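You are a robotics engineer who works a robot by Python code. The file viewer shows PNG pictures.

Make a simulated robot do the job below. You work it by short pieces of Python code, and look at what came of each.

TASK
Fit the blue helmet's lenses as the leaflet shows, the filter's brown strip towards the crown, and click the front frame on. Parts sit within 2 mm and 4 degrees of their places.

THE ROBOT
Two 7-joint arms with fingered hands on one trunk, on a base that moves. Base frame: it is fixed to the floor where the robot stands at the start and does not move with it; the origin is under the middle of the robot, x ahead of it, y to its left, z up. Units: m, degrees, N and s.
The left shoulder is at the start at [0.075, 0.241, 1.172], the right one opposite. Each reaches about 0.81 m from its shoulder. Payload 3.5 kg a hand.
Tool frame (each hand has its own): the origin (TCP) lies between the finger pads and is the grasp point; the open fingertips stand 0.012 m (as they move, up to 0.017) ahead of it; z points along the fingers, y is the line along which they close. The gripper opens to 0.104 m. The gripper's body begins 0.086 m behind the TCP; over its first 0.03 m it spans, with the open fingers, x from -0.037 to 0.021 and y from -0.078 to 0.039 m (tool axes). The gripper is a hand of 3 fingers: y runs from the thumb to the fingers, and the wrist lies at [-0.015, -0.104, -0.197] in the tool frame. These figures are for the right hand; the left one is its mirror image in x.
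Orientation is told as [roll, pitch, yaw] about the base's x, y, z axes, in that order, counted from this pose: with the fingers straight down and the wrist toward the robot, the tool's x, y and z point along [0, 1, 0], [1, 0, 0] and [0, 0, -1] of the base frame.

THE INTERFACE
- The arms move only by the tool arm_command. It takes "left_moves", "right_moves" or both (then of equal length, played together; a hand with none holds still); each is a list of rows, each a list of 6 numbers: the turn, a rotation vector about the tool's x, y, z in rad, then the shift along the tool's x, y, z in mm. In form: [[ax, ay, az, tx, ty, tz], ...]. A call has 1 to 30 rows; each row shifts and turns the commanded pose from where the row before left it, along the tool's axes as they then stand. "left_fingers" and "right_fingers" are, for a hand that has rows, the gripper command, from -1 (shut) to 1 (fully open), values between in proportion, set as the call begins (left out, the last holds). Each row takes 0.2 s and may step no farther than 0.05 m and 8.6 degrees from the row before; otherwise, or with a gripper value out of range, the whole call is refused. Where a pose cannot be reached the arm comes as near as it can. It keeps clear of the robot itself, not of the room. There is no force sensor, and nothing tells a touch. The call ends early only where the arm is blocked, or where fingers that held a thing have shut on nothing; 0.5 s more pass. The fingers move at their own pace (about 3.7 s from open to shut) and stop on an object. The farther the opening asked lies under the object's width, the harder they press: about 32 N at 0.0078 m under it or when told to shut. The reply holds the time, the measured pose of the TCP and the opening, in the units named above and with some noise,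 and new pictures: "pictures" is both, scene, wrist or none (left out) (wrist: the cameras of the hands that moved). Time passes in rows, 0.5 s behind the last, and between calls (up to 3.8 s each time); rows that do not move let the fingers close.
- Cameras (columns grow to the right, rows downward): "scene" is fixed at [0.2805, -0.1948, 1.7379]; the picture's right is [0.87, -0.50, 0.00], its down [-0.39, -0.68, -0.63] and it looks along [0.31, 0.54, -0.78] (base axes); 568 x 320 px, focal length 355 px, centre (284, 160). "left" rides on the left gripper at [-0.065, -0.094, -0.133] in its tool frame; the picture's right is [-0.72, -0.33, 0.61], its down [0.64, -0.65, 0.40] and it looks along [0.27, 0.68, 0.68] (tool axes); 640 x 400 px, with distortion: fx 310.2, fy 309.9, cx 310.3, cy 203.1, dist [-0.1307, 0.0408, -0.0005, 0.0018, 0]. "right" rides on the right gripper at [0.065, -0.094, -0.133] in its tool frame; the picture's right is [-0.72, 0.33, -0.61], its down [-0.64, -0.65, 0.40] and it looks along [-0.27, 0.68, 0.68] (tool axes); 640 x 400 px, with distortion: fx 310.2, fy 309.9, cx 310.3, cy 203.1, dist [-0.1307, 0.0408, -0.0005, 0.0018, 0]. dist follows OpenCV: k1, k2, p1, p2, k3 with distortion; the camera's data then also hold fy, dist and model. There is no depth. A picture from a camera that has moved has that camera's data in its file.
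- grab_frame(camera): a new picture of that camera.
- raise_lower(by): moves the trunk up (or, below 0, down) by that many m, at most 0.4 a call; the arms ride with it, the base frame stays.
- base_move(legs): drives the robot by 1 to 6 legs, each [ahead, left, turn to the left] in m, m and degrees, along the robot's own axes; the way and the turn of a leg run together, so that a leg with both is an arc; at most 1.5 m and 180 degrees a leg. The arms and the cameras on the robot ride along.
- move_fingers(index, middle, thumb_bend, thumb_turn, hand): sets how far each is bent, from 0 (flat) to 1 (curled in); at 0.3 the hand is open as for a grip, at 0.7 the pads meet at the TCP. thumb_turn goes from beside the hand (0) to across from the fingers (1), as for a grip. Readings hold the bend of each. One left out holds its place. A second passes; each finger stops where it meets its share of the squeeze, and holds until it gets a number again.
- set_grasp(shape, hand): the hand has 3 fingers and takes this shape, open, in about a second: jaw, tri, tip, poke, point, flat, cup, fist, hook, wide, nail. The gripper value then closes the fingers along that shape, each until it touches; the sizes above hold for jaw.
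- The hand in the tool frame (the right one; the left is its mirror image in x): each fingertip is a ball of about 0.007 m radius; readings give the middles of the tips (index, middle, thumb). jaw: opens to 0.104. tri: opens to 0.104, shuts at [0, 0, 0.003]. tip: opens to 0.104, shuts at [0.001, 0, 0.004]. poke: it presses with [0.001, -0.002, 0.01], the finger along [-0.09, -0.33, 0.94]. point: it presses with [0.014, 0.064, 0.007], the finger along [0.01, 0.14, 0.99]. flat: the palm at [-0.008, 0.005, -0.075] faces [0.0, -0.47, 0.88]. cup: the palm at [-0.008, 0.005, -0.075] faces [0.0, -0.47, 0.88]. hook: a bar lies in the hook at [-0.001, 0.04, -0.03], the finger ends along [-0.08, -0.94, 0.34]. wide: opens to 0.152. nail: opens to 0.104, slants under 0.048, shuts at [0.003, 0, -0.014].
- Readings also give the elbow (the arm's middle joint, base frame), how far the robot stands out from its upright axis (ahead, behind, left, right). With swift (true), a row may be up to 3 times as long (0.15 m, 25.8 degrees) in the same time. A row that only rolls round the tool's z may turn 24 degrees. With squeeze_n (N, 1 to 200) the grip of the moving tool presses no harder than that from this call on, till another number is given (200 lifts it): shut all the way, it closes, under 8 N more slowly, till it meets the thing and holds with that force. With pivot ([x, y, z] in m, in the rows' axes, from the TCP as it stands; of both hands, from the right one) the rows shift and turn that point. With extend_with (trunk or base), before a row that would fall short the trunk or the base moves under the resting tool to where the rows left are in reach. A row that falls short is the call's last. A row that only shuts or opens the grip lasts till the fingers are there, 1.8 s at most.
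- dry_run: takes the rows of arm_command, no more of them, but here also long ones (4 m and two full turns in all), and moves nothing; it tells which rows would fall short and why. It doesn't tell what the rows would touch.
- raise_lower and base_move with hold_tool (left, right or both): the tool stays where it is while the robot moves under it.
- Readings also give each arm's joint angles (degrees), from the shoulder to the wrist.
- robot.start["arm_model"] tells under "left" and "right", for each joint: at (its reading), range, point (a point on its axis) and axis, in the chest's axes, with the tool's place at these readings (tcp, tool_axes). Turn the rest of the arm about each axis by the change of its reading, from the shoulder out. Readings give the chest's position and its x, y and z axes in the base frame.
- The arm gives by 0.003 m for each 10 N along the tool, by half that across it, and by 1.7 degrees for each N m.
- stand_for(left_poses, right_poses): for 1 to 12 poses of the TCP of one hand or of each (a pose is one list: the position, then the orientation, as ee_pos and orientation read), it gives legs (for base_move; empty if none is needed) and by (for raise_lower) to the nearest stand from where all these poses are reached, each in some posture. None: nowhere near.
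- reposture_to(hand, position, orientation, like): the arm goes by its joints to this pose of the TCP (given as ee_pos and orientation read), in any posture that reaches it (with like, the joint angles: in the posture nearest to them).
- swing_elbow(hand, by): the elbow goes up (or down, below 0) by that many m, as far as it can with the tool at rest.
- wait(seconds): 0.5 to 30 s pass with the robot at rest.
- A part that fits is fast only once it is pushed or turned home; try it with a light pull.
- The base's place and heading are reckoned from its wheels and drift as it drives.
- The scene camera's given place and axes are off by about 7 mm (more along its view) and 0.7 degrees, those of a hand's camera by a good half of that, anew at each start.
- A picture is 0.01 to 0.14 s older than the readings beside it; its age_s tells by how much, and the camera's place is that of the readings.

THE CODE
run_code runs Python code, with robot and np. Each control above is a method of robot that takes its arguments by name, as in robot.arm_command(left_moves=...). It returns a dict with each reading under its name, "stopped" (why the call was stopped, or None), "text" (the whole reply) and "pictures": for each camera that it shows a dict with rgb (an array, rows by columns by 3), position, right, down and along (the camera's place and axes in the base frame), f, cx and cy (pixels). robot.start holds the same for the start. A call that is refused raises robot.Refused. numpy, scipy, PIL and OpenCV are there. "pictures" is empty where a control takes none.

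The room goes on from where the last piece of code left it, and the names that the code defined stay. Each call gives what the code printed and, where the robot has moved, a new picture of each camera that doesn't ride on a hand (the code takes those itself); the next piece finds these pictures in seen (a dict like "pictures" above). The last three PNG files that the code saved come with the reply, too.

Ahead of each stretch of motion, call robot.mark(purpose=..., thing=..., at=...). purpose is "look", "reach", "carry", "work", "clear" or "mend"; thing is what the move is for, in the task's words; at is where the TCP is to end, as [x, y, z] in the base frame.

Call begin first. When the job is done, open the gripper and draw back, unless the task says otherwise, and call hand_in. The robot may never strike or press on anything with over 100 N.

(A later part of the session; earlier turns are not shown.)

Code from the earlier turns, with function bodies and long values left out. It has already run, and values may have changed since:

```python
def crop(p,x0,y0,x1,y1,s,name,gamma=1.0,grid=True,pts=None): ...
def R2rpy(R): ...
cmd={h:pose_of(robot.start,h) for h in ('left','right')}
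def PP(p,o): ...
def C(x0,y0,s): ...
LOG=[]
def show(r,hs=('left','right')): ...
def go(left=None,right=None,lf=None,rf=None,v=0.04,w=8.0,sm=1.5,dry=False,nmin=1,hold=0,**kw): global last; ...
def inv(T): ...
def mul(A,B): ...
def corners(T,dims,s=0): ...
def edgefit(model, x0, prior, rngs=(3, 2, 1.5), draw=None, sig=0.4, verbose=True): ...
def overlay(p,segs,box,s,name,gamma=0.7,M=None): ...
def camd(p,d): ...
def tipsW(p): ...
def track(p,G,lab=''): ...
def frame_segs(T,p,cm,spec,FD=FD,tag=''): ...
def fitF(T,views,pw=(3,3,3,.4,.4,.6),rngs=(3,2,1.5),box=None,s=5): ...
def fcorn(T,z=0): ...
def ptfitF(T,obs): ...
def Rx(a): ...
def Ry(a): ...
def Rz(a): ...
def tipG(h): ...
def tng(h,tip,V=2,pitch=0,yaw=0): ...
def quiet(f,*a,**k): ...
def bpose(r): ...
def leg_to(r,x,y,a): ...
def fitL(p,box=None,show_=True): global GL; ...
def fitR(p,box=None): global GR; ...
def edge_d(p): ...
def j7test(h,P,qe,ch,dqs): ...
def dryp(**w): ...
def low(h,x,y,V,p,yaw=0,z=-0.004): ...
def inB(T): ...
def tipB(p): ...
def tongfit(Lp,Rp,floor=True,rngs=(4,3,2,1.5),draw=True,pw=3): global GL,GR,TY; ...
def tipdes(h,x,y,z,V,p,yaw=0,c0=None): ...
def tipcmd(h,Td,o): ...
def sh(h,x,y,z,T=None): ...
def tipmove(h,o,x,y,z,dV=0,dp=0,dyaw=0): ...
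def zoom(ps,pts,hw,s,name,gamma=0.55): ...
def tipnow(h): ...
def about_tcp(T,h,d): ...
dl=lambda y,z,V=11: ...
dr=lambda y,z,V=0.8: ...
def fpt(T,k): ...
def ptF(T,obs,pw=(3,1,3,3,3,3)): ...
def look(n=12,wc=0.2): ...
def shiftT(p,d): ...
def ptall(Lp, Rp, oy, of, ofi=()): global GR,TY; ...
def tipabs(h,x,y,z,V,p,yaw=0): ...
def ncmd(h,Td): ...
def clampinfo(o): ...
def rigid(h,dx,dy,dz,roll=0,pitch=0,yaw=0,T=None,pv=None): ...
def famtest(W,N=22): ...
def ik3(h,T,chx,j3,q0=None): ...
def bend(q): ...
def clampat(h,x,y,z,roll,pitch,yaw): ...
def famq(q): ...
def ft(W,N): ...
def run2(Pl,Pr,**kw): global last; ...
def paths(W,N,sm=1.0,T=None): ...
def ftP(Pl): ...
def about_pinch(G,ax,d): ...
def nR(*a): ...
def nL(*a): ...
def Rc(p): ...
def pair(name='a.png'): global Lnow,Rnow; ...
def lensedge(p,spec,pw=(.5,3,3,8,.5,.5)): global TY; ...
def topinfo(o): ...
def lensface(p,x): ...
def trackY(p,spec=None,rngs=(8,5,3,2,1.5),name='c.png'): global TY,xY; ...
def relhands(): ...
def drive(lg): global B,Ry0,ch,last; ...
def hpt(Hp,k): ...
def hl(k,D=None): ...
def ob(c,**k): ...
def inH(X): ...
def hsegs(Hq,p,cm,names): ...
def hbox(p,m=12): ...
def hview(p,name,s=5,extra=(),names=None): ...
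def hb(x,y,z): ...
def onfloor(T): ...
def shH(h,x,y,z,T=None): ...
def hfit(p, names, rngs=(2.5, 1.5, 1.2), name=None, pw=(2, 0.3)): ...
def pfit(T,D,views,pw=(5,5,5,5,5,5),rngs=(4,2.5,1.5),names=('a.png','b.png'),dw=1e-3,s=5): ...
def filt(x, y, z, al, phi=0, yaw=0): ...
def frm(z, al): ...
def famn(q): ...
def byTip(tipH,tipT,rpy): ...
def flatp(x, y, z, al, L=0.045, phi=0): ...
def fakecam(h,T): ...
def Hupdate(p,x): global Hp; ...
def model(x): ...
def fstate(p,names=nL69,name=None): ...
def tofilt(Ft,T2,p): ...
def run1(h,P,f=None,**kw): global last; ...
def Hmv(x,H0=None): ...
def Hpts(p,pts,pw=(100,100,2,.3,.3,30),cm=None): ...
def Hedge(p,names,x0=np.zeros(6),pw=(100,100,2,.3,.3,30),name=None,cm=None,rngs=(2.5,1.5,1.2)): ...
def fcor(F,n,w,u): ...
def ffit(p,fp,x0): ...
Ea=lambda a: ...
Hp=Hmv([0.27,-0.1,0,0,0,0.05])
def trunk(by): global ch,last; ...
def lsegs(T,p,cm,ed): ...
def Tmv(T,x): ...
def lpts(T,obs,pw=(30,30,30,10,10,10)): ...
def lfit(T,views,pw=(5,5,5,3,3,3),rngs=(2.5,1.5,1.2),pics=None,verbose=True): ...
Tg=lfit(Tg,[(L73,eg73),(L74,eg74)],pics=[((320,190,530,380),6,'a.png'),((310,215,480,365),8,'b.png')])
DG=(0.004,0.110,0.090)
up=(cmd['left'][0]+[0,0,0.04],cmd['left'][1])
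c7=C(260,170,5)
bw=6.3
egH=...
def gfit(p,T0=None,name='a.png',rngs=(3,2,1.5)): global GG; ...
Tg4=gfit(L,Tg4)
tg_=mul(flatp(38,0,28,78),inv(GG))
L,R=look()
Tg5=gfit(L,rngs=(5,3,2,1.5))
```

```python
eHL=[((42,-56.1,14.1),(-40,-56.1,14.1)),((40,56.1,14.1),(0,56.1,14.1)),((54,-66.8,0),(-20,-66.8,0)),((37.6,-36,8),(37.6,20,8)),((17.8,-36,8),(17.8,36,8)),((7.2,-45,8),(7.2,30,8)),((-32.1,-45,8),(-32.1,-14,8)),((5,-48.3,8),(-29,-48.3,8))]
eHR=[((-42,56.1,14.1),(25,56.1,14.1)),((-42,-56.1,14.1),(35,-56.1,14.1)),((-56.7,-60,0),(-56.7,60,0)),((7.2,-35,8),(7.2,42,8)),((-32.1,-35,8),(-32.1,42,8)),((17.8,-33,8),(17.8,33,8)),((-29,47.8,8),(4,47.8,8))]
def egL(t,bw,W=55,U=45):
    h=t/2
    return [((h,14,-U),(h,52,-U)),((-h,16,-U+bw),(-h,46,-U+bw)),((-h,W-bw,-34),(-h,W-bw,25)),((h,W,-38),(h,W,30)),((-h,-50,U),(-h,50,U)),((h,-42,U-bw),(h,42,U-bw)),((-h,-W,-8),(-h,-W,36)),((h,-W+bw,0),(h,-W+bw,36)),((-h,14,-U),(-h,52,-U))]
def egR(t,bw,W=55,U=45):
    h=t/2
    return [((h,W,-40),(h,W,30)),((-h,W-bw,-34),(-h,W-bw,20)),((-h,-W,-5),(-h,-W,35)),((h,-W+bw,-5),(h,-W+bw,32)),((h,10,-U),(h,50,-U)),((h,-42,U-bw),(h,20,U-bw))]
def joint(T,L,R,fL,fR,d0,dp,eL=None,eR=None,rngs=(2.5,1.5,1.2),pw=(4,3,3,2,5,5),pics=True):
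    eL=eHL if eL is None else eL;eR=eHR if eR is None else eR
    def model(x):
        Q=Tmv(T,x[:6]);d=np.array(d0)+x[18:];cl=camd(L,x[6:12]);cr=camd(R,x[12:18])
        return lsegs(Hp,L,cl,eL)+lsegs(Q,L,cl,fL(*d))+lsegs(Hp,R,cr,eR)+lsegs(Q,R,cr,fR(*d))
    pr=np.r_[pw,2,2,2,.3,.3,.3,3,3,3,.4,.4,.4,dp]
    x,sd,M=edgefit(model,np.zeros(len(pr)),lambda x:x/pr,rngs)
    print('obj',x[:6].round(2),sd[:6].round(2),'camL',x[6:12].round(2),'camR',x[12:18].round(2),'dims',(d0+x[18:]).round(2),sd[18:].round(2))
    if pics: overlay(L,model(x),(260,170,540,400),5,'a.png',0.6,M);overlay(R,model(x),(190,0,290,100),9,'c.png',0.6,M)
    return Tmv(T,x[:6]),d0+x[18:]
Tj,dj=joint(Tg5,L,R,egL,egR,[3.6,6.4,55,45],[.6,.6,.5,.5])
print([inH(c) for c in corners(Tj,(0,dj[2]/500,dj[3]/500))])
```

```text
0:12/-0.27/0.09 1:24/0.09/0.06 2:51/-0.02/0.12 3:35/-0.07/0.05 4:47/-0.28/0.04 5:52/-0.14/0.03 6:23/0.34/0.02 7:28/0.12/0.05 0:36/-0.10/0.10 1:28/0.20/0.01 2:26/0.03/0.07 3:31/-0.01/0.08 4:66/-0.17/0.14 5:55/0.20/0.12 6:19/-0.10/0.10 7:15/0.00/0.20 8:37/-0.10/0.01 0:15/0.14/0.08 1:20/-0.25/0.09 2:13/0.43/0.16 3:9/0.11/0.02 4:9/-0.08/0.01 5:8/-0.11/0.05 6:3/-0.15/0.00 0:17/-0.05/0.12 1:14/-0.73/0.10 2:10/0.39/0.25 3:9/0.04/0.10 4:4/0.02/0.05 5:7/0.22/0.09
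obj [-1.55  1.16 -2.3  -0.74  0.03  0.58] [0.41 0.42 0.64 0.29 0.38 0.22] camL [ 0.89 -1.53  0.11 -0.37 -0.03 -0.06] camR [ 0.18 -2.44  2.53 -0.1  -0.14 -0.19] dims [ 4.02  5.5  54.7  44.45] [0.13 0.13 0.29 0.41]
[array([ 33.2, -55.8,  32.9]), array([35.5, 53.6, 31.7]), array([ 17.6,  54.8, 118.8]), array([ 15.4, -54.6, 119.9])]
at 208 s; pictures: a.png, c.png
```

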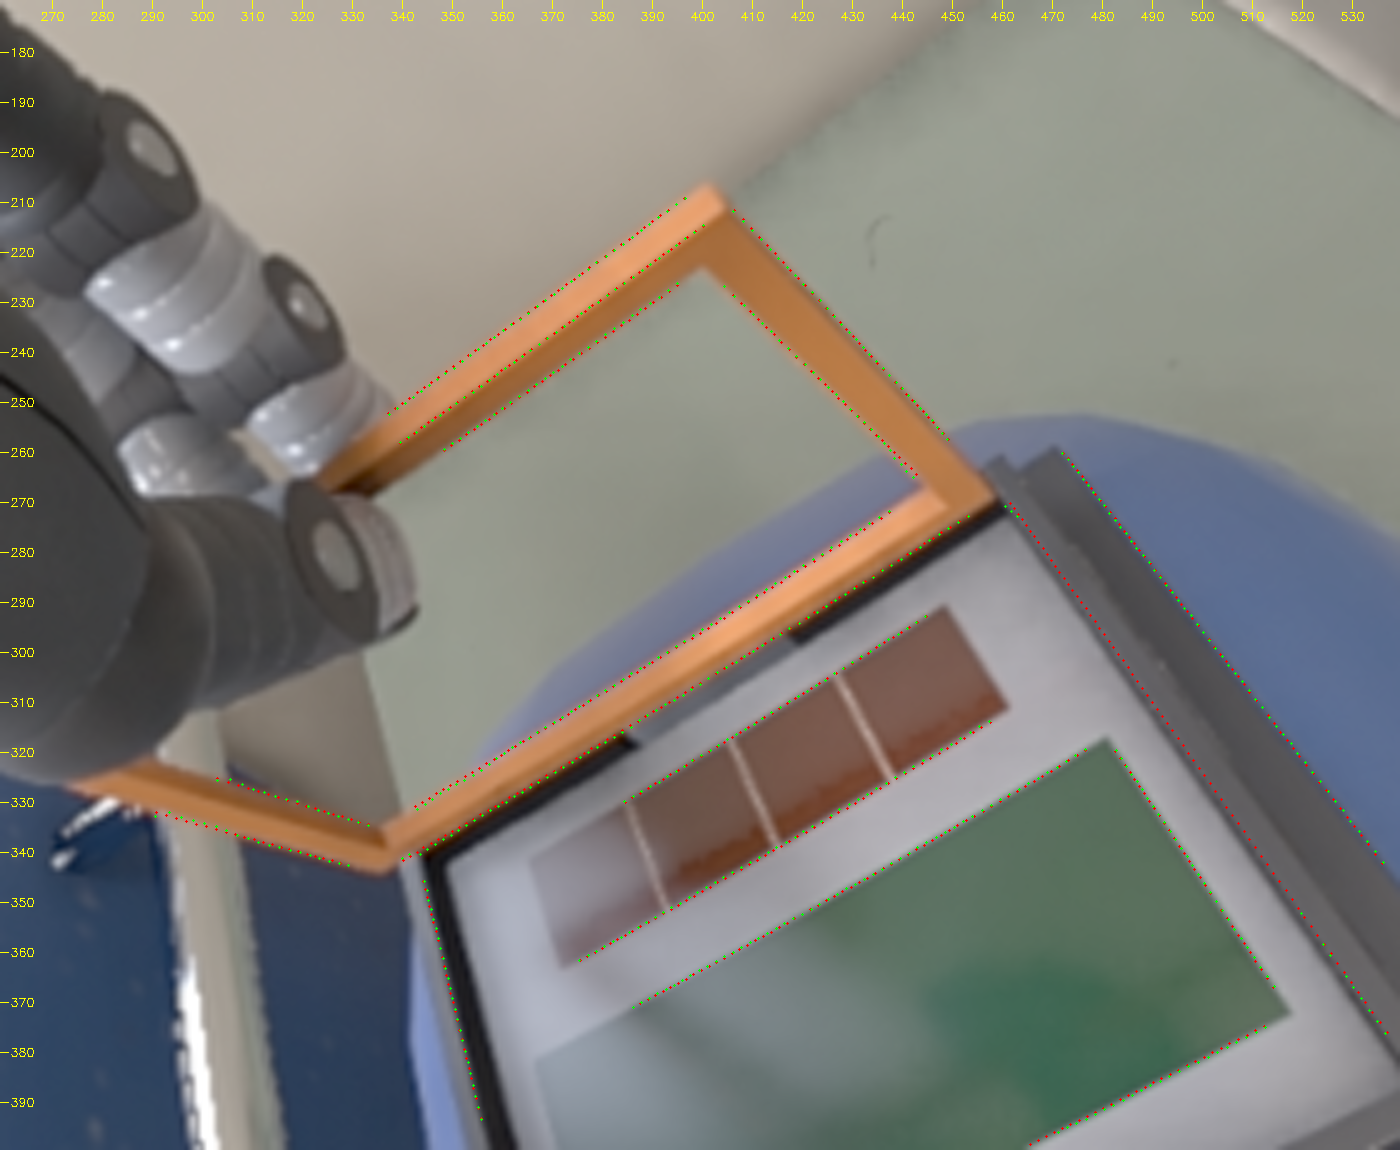

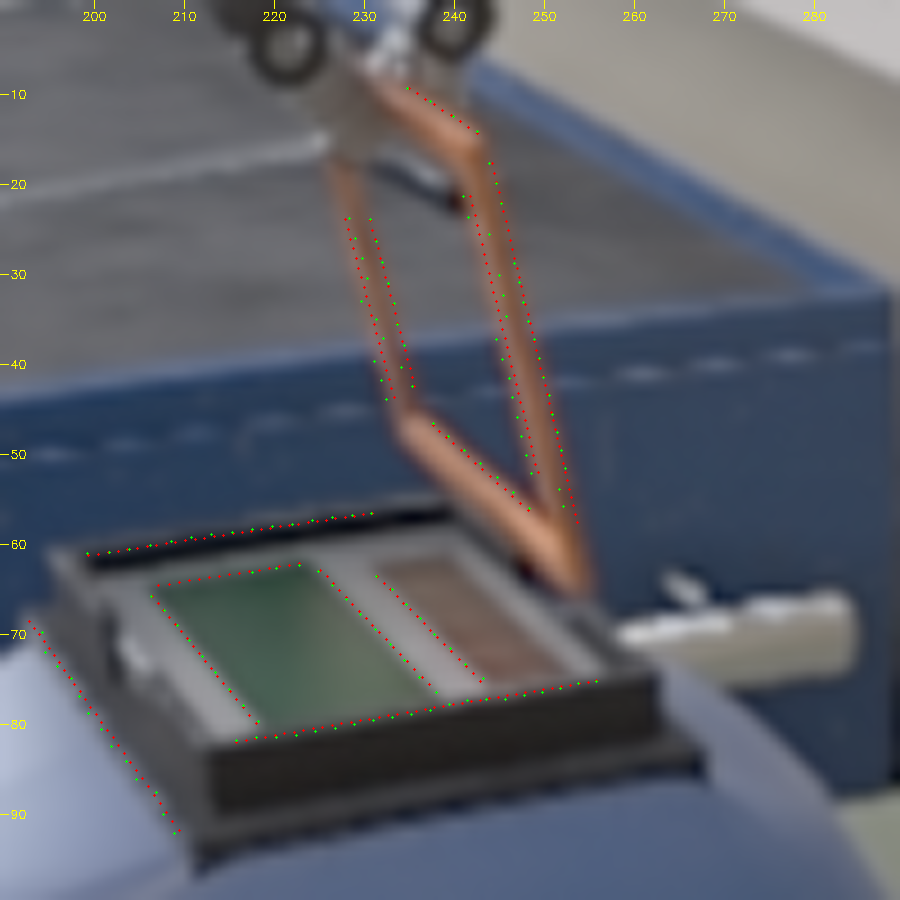

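```python
def toobj(Ft,Tj,p,xl):
    # command that takes the object from its measured place Tj to Ft (relative move)
    return mul(mul(Ft,inv(Tj)),cmd['left'])
w1=toobj(flatp(37,0,21,77,0.0445),Tj,L,None);w2=toobj(flatp(38,0,12.5,77,0.0445),Tj,L,None)
robot.mark(purpose='carry',thing='gasket',at=w2[0].tolist())
go(left=[w1+(0.008,),w2],v=0.004,w=2)
L,R=look();L79,R79=L,R
Tj,dj=joint(flatp(38,0,12.5,77,0.0445),L,R,egL,egR,[4,5.6,54.8,44.6],[.3,.3,.3,.3],rngs=(3,2,1.5,1.2))
print([inH(c) for c in corners(Tj,(0,dj[2]/500,dj[3]/500))])
crop(L,310,230,490,370,8,'b.png',0.6)
```

```text
6 rows t 209.7 stopped None
  left [0.595  0.5461 1.0706] [-1.4, -17.0, 10.9] err mm [-0.5 -0.7  0.6] deg [0.1 0.2 0.2] w 0.0 q [13.6, 30.4, -23.6, 99.2, 6.4, -50.3, 35.2] 
    tips [[-0.0055, 0.0051, 0.0046], [0.0124, 0.0072, 0.0028], [0.0008, -0.0083, 0.003]] bend [0.7, 0.7, 0.69, 1.0]
0:7/-0.16/0.03 1:23/0.08/0.08 2:54/-0.00/0.08 3:37/0.00/0.11 4:49/-0.19/0.11 5:55/-0.21/0.04 6:26/0.28/0.02 7:29/0.12/0.05 0:36/-0.43/0.11 1:28/0.19/0.10 2:25/0.09/0.10 3:31/-0.01/0.10 4:64/-0.20/0.08 5:55/0.18/0.18 6:19/-0.10/0.12 7:15/0.19/0.12 8:37/-0.01/0.11 0:14/0.05/0.00 1:20/-0.26/0.10 2:13/0.30/0.20 3:9/0.10/0.00 4:9/-0.20/0.10 5:8/-0.20/0.05 6:3/-0.15/0.00 0:18/0.16/0.25 1:15/-0.39/0.00 2:9/-0.68/0.20 3:8/0.17/0.05 4:4/0.17/0.05 5:7/0.09/0.10
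obj [-0.95  0.84 -0.3   0.17 -0.26 -0.26] [0.34 0.33 0.58 0.28 0.31 0.22] camL [-0.04 -1.48  0.39 -0.39 -0.07 -0.12] camR [-0.7  -2.3   3.25 -0.09 -0.08 -0.09] dims [ 4.23  5.45 54.57 44.44] [0.13 0.12 0.23 0.28]
[array([ 37.1, -55.3,  12.5]), array([36.5, 53.9, 12.7]), array([16.9, 53.6, 99.4]), array([ 17.5, -55.5,  99.2])]
at 210 s; pictures: scene, a.png, c.png, b.png
```

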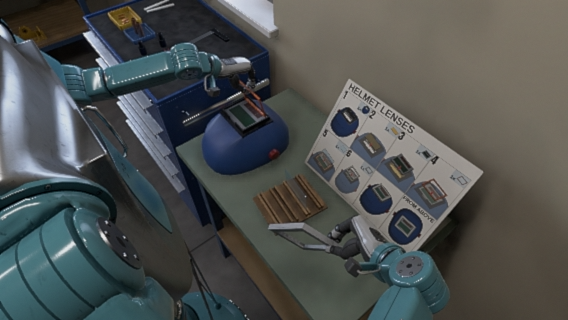

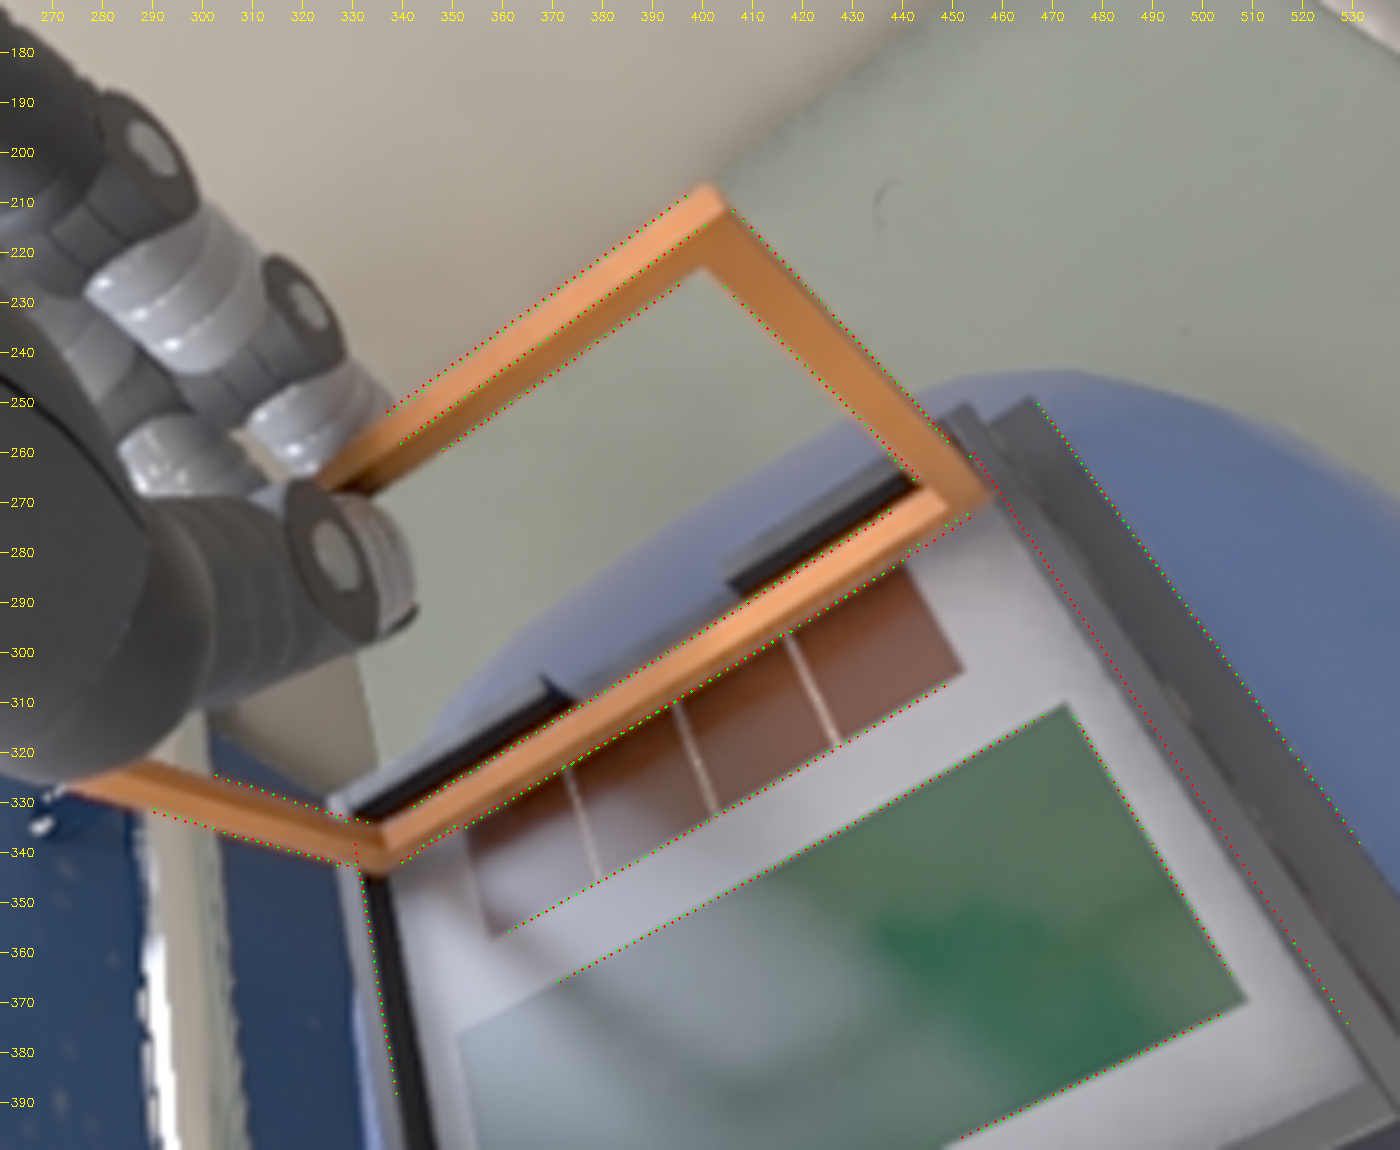

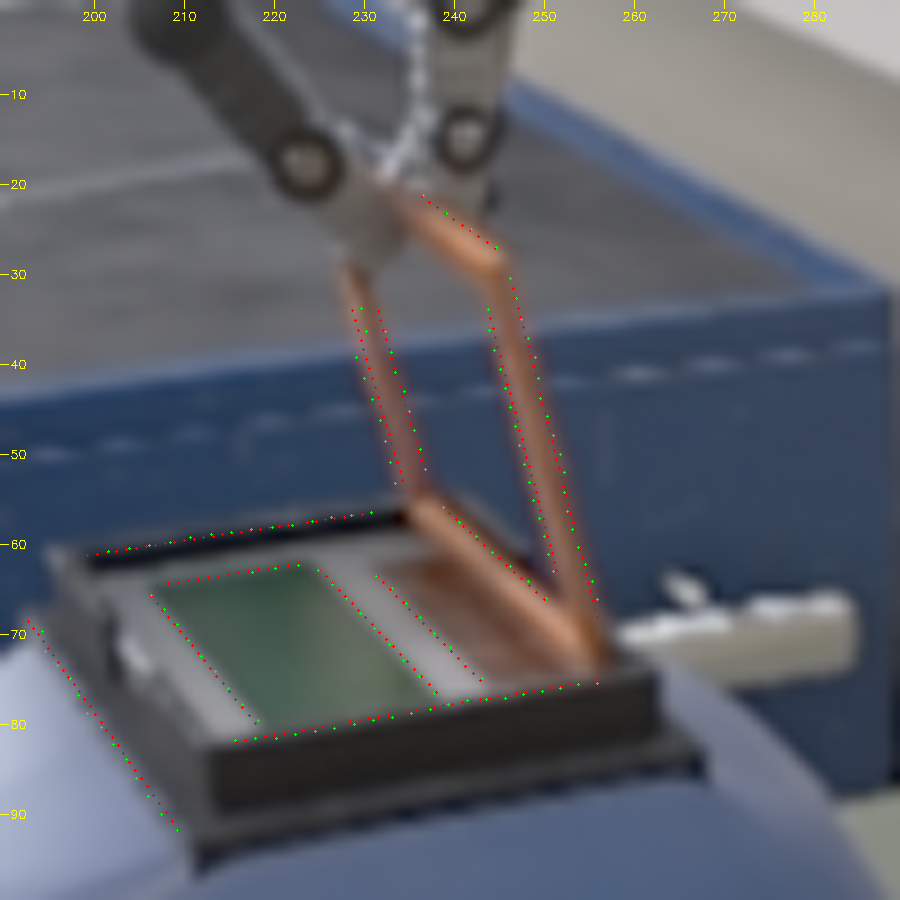

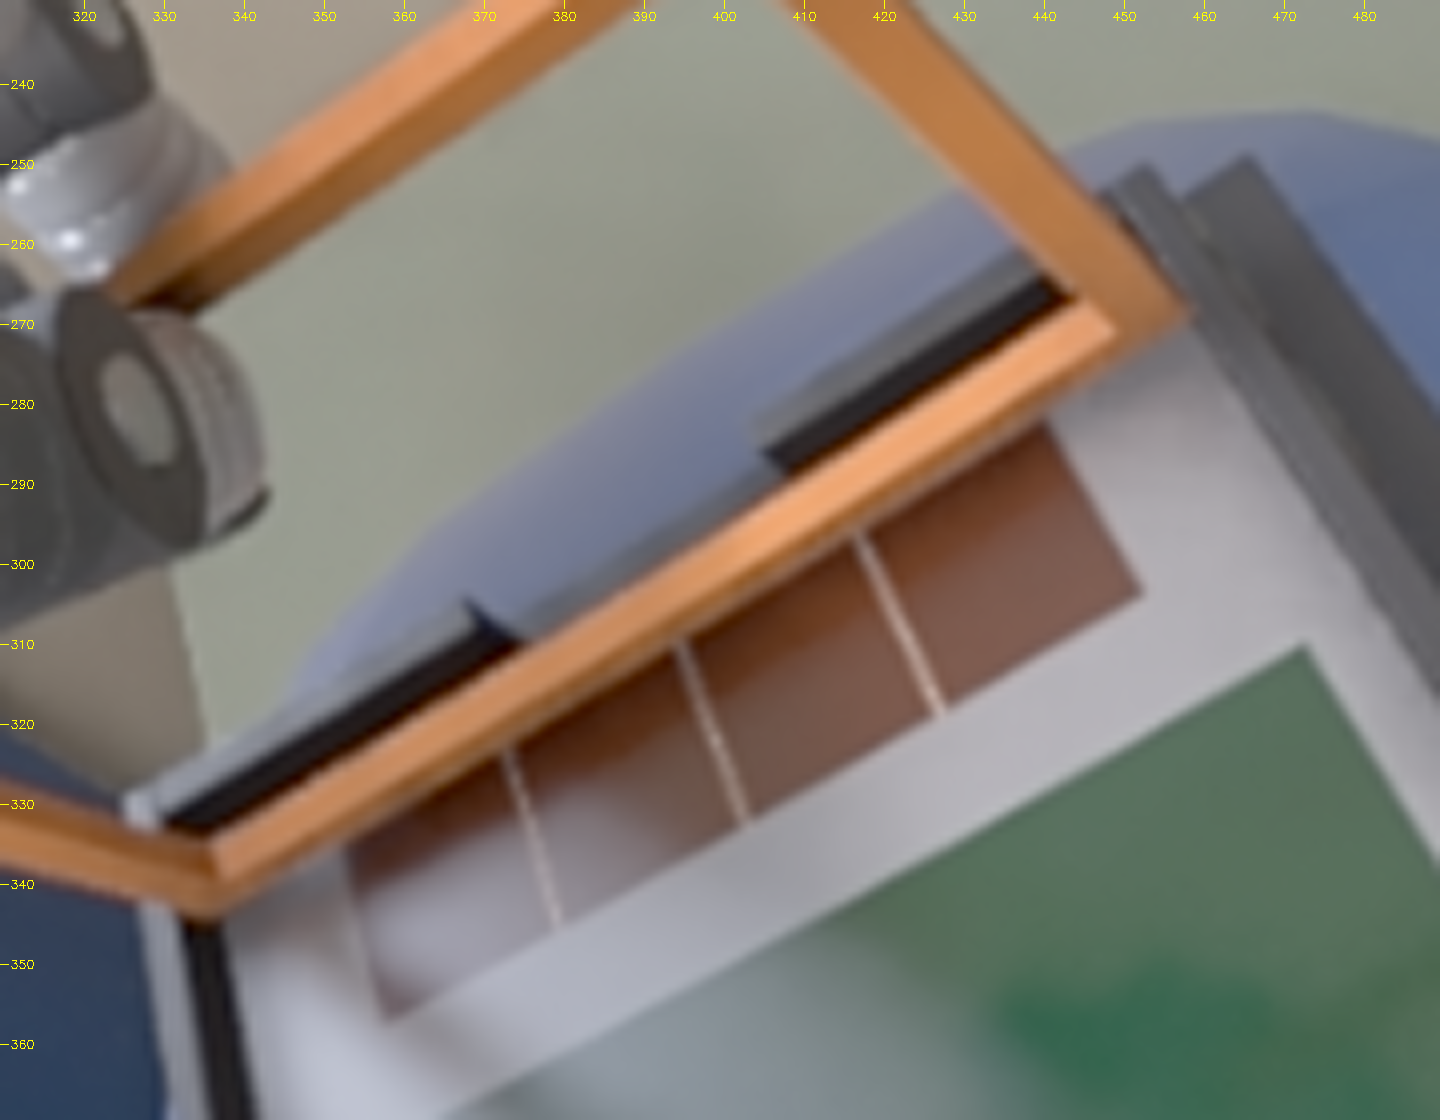

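```python
Ft=flatp(43.5,0,8.8,76,0.0445);w2=toobj(Ft,Tj,L,None)
robot.mark(purpose='carry',thing='gasket',at=w2[0].tolist())
go(left=[w2],v=0.004,w=2)
L,R=look();L80,R80=L,R
Tj,dj=joint(Ft,L,R,egL,egR,[4,5.6,54.8,44.6],[.3,.3,.3,.3],rngs=(3,2,1.5,1.2))
print([inH(c) for c in corners(Tj,(0,dj[2]/500,dj[3]/500))],inH(tipsW(L)))
crop(L,310,230,490,370,8,'b.png',0.6)
```

```text
4 rows t 210.7 stopped None
  left [0.5993 0.5484 1.0663] [-1.6, -18.2, 10.5] err mm [-0.9 -0.   0.4] deg [0.1 0.2 0. ] w 0.0006 q [13.6, 30.3, -23.5, 97.6, 6.3, -47.5, 34.9] 
    tips [[-0.0072, 0.0053, 0.0038], [0.0124, 0.0072, 0.0028], [0.0008, -0.0083, 0.003]] bend [0.7, 0.7, 0.69, 1.0]
0:9/-0.26/0.09 1:26/0.08/0.01 2:56/-0.11/0.11 3:38/-0.09/0.02 4:51/-0.19/0.12 5:57/-0.19/0.03 6:18/0.28/0.01 7:31/0.21/0.10 0:36/-0.10/0.10 1:28/0.14/0.05 2:25/-0.00/0.08 3:31/-0.01/0.09 4:53/0.10/0.09 5:56/-0.13/0.11 6:20/-0.12/0.11 7:15/0.11/0.20 8:37/-0.09/0.02 0:14/0.05/0.05 1:20/-0.30/0.06 2:12/0.16/0.35 3:9/0.20/0.09 4:9/-0.10/0.09 5:8/-0.15/0.05 6:2/-0.20/0.05 0:18/0.20/0.09 1:14/-0.70/0.05 2:9/-0.63/0.20 3:9/0.17/0.20 4:3/0.20/0.10 5:7/0.20/0.10
obj [-0.45 -0.23 -1.6  -0.02 -0.48  0.23] [0.36 0.33 0.62 0.27 0.31 0.21] camL [ 0.48 -2.62 -0.28 -0.43 -0.04 -0.12] camR [-1.53 -2.    2.5  -0.11 -0.02 -0.01] dims [ 3.97  5.44 54.57 44.46] [0.11 0.12 0.23 0.28]
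[array([ 42.1, -54.3,  10.2]), array([42.5, 54.8, 10.2]), array([21.7, 54.8, 96.7]), array([ 21.3, -54.3,  96.6])] [[29.9 -4.9 90.5]
 [30.6 14.7 91.5]
 [16.5  2.4 86.8]]
at 211 s; pictures: scene, a.png, c.png, b.png
```

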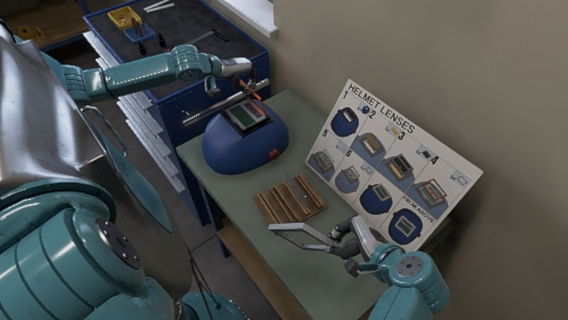

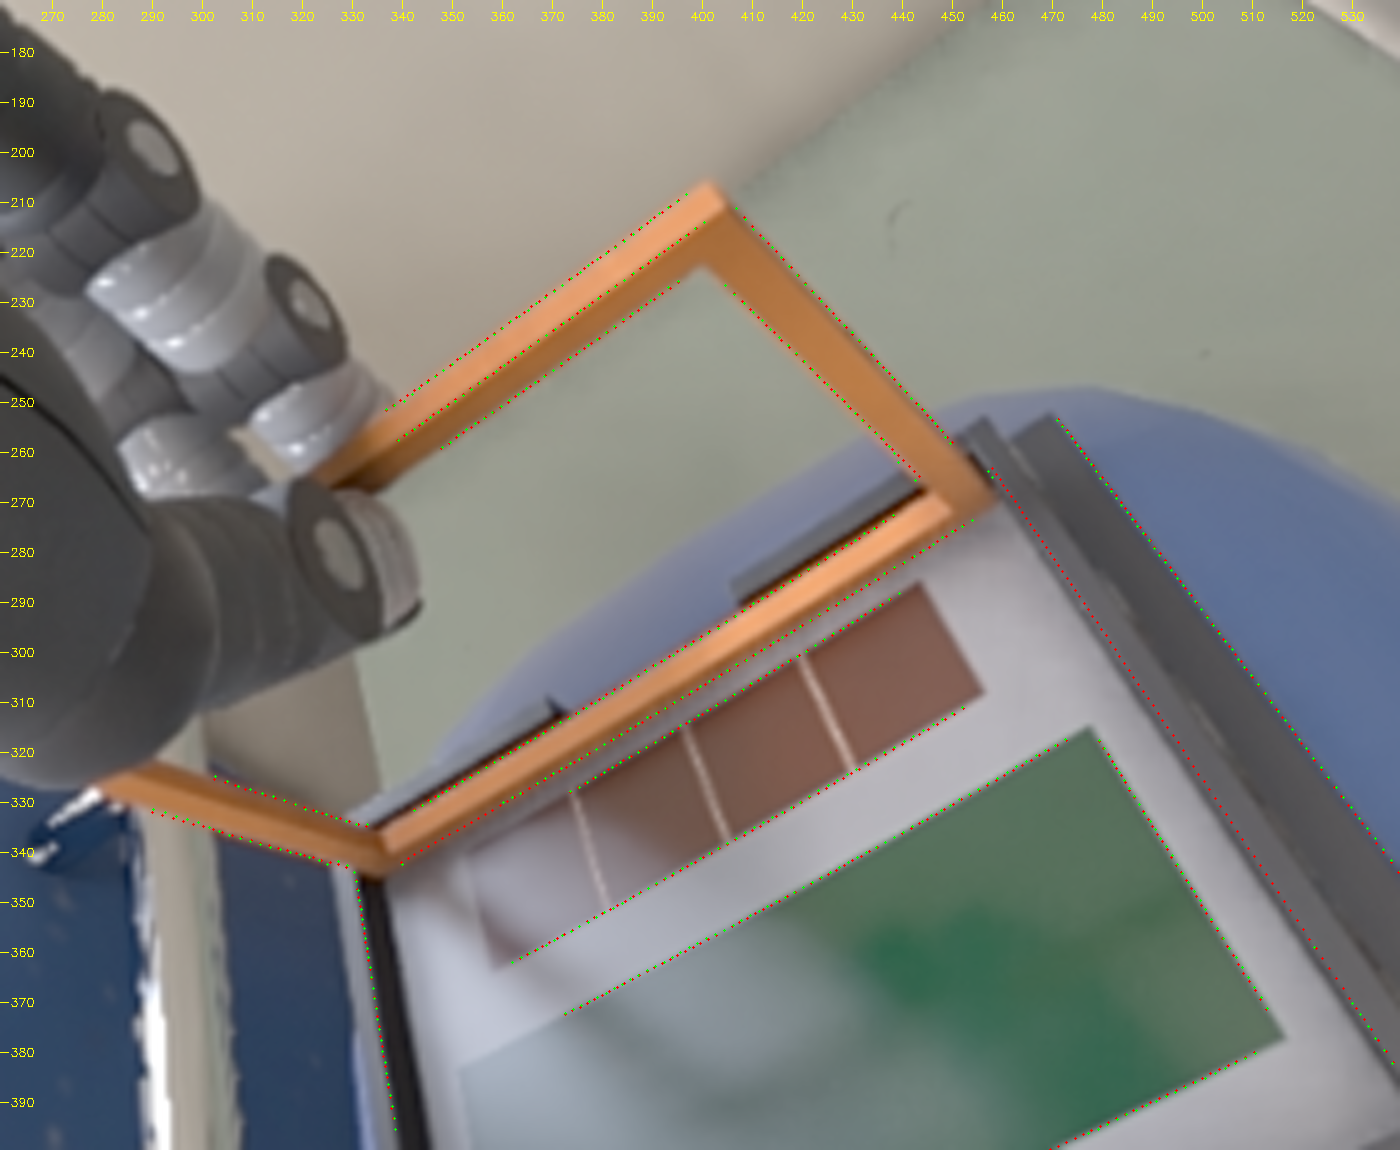

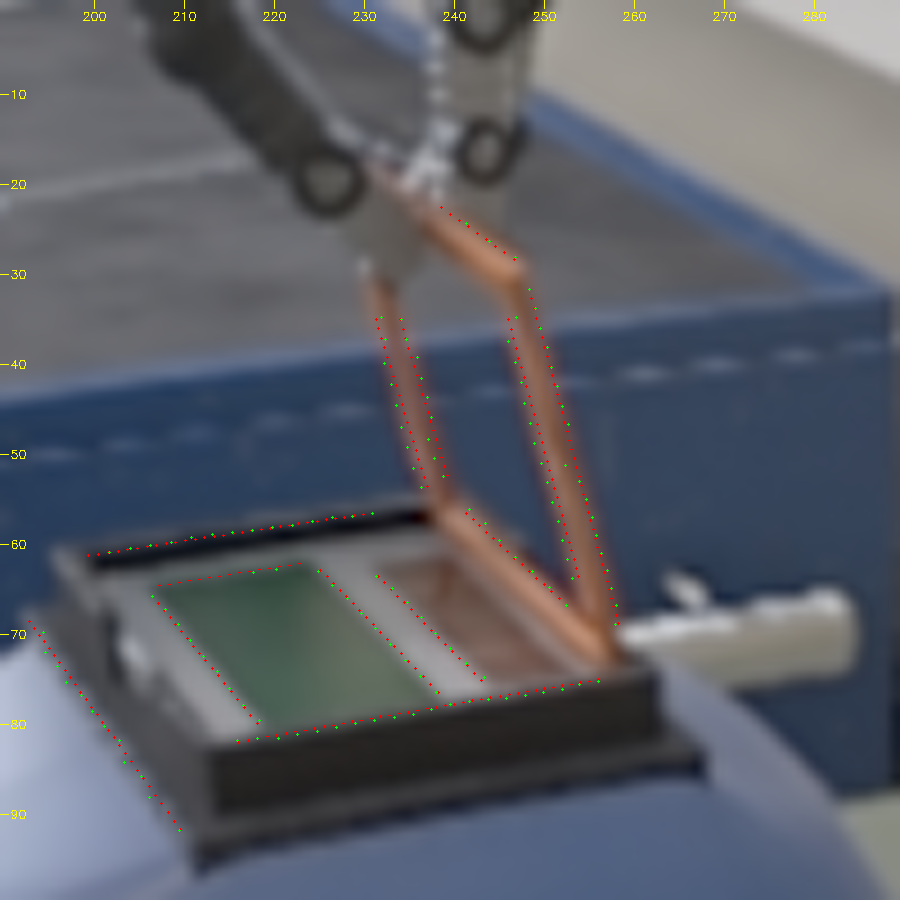

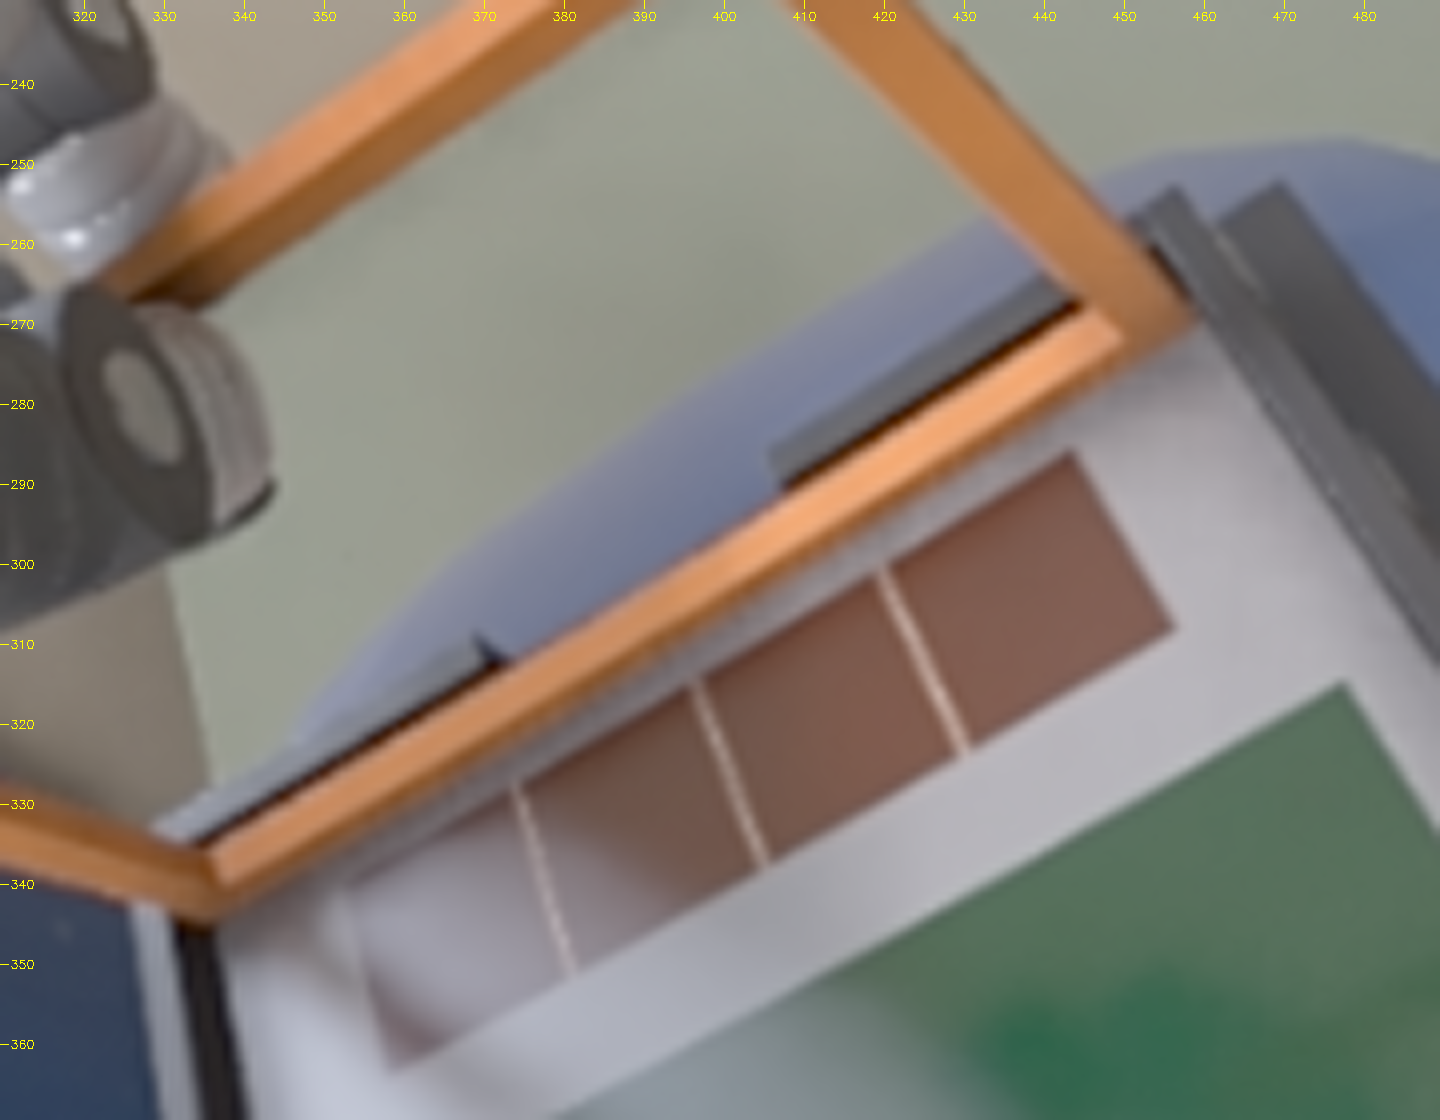

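```python
r=robot.move_fingers(index=0.53,middle=0.53,hand='left');last=r;LOG.append((r,dict(cmd)));show(r,['left'])
L,R=look();L81,R81=L,R
Tj,dj=joint(Tj,L,R,egL,egR,[4,5.6,54.8,44.6],[.3,.3,.3,.3],rngs=(4,3,2,1.5,1.2))
print([inH(c) for c in corners(Tj,(0,dj[2]/500,dj[3]/500))],inH(tipsW(L)))
```

```text
t 212.0 stopped None
  left [0.6009 0.5482 1.0655] [-1.6, -18.1, 10.5] err mm [ 0.7 -0.2 -0.4] deg [0.  0.3 0. ] w 0.0099 q [13.6, 30.2, -23.6, 97.4, 6.2, -47.4, 35.0] 
    tips [[-0.0069, 0.0142, 0.0075], [0.0112, 0.0194, 0.003], [0.0002, -0.0095, 0.0027]] bend [0.59, 0.62, 0.68, 1.0]
0:9/-0.29/0.10 1:26/0.09/0.02 2:56/-0.03/0.11 3:38/-0.09/0.01 4:51/-0.09/0.11 5:57/-0.19/0.01 6:18/0.29/0.00 7:31/0.19/0.10 0:36/-0.09/0.10 1:28/0.10/0.10 2:27/0.00/0.09 3:33/-0.01/0.08 4:60/0.10/0.10 5:56/-0.10/0.10 6:20/0.04/0.25 7:16/-0.01/0.10 8:37/-0.10/0.10 0:15/0.03/0.01 1:20/-0.35/0.06 2:13/0.42/0.20 3:9/0.09/0.01 4:9/-0.18/0.08 5:8/-0.16/0.05 6:1/-0.17/0.00 0:19/0.28/0.19 1:14/-0.48/0.05 2:9/-0.65/0.11 3:8/0.29/0.20 4:4/0.19/0.06 5:7/0.32/0.09
obj [ 0.92  0.09 -0.17 -0.09 -1.39  0.15] [0.37 0.33 0.61 0.27 0.33 0.21] camL [ 0.28 -1.91 -0.12 -0.42 -0.03 -0.08] camR [-0.92 -2.37  2.35 -0.14 -0.05 -0.03] dims [ 3.98  5.44 54.51 44.4 ] [0.12 0.11 0.23 0.28]
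[array([ 41.7, -54.4,  10.4]), array([42.5, 54.6, 10.4]), array([23.8, 54.7, 97.2]), array([ 23.1, -54.3,  97.2])] [[39.8 -5.3 88.5]
 [42.6 13.  93.9]
 [15.5  0.7 85.5]]
at 212 s; pictures: scene, a.png, c.png
```

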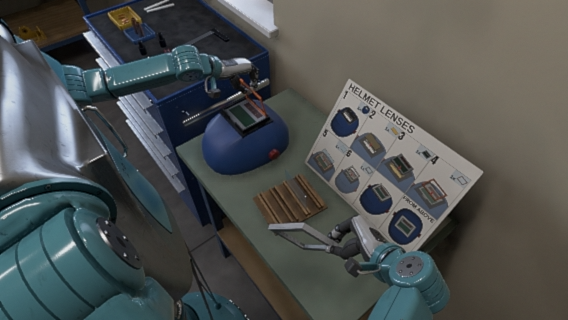

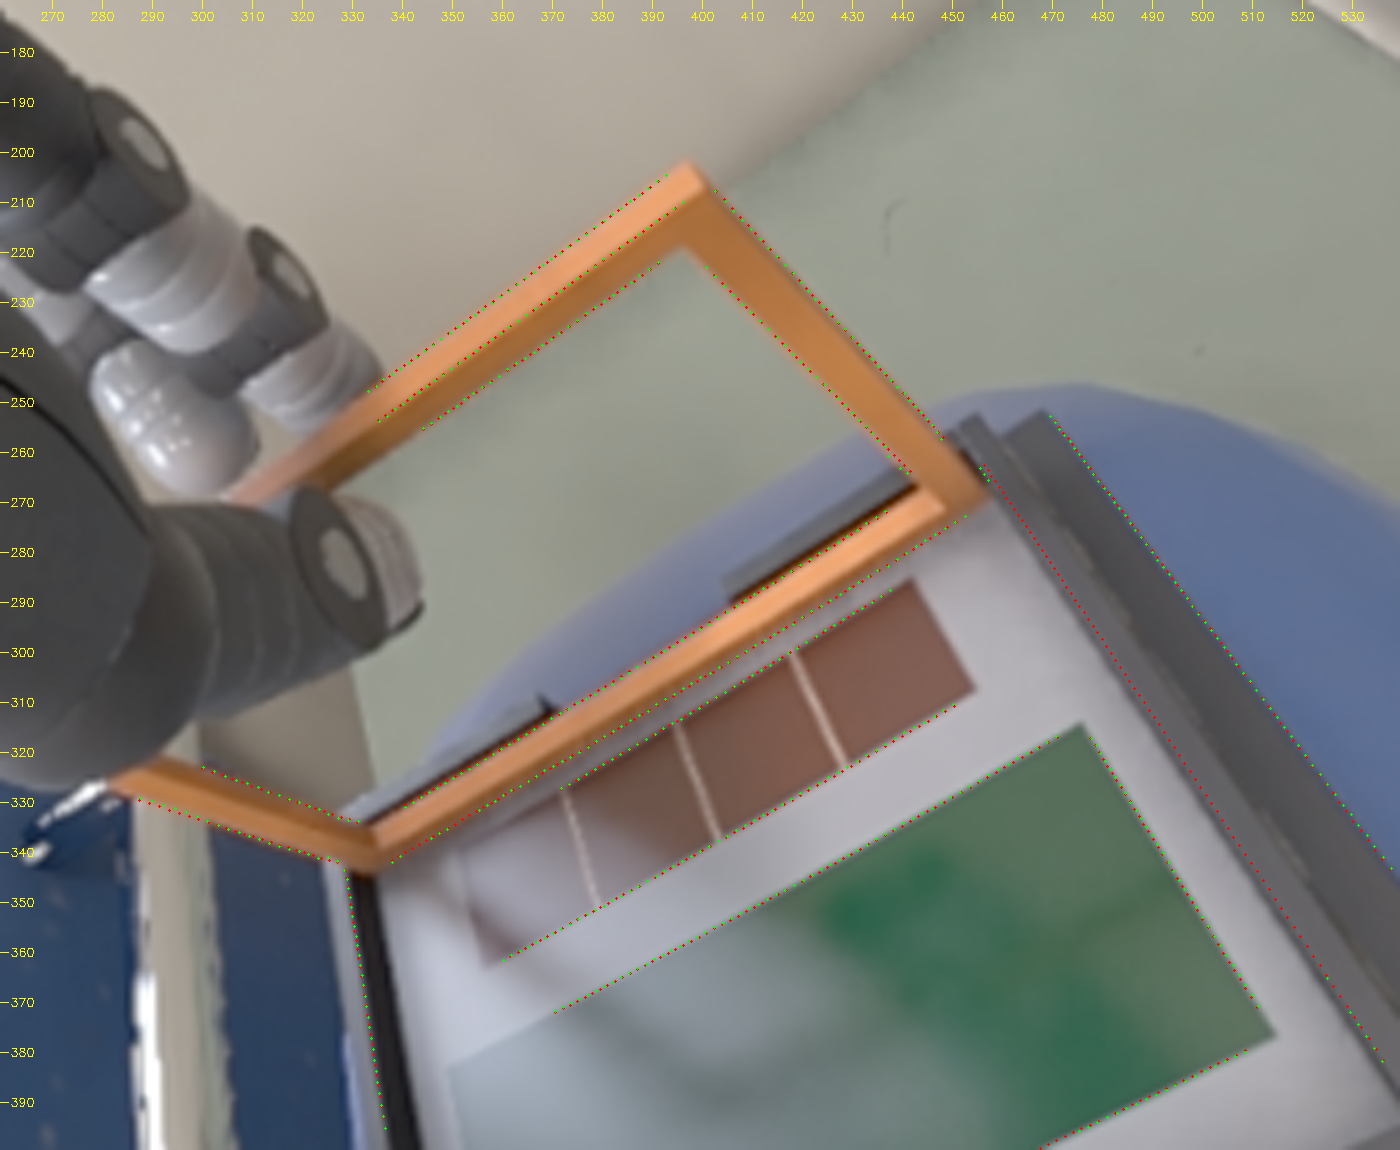

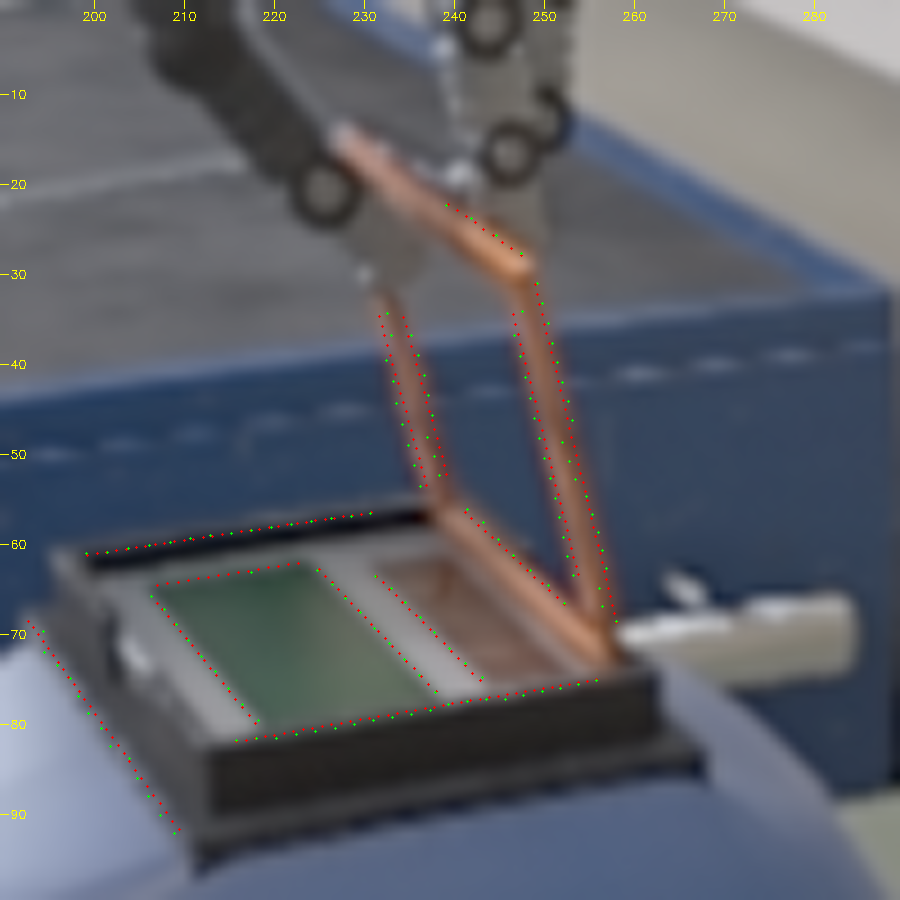

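```python
def ball(a,d,t=4,z0=8):
    s,c_=np.sin(np.radians(a)),np.cos(np.radians(a));return np.array([45.6-t*s-d*c_-7.5*s,0,z0+d*s-7.5*c_])
fr=np.array([0.03,0.1,0.2,0.31,0.42,0.53,0.64,0.75,0.85,0.93,0.98,1.0])
als=77.9+(14-77.9)*fr;ds=np.interp(als,[14,30,60,78],[85,83,82.5,83.3])
c00=cmd['left'];b00=ball(77.9,83.3)
P=[shH('left',*(ball(a,d)-b00)) for a,d in zip(als,ds)];print(b00,ball(als[-1],ds[-1]))
robot.mark(purpose='carry',thing='gasket',at=P[-1][0].tolist())
run1('left',P)
L,R=look();L82,R82=L,R;print(inH(tipsW(L)))
crop(L,200,110,500,380,4,'b.png',0.6);crop(R,170,20,290,110,9,'c.png',0.6)
```

```text
[16.8943  0.     87.8772] [-39.6572   0.      21.2861]
t 214.9 stopped None
  left [0.5455 0.5418 1.0006] [-1.6, -18.1, 10.5] err mm [1.3 0.9 1.3] deg [0.  0.3 0. ] w 0.0255 q [1.5, 29.0, -21.8, 96.8, -3.2, -37.4, 39.8] 
    tips [[-0.0062, 0.0318, 0.0054], [0.0098, 0.0292, 0.0033], [-0.0001, -0.0085, 0.0025]] bend [0.5, 0.53, 0.69, 1.0]
[[  0.4  -3.   30.1]
 [ -3.3  12.9  30.9]
 [-39.    1.2  20.1]]
at 215 s; pictures: scene, b.png, c.png
```

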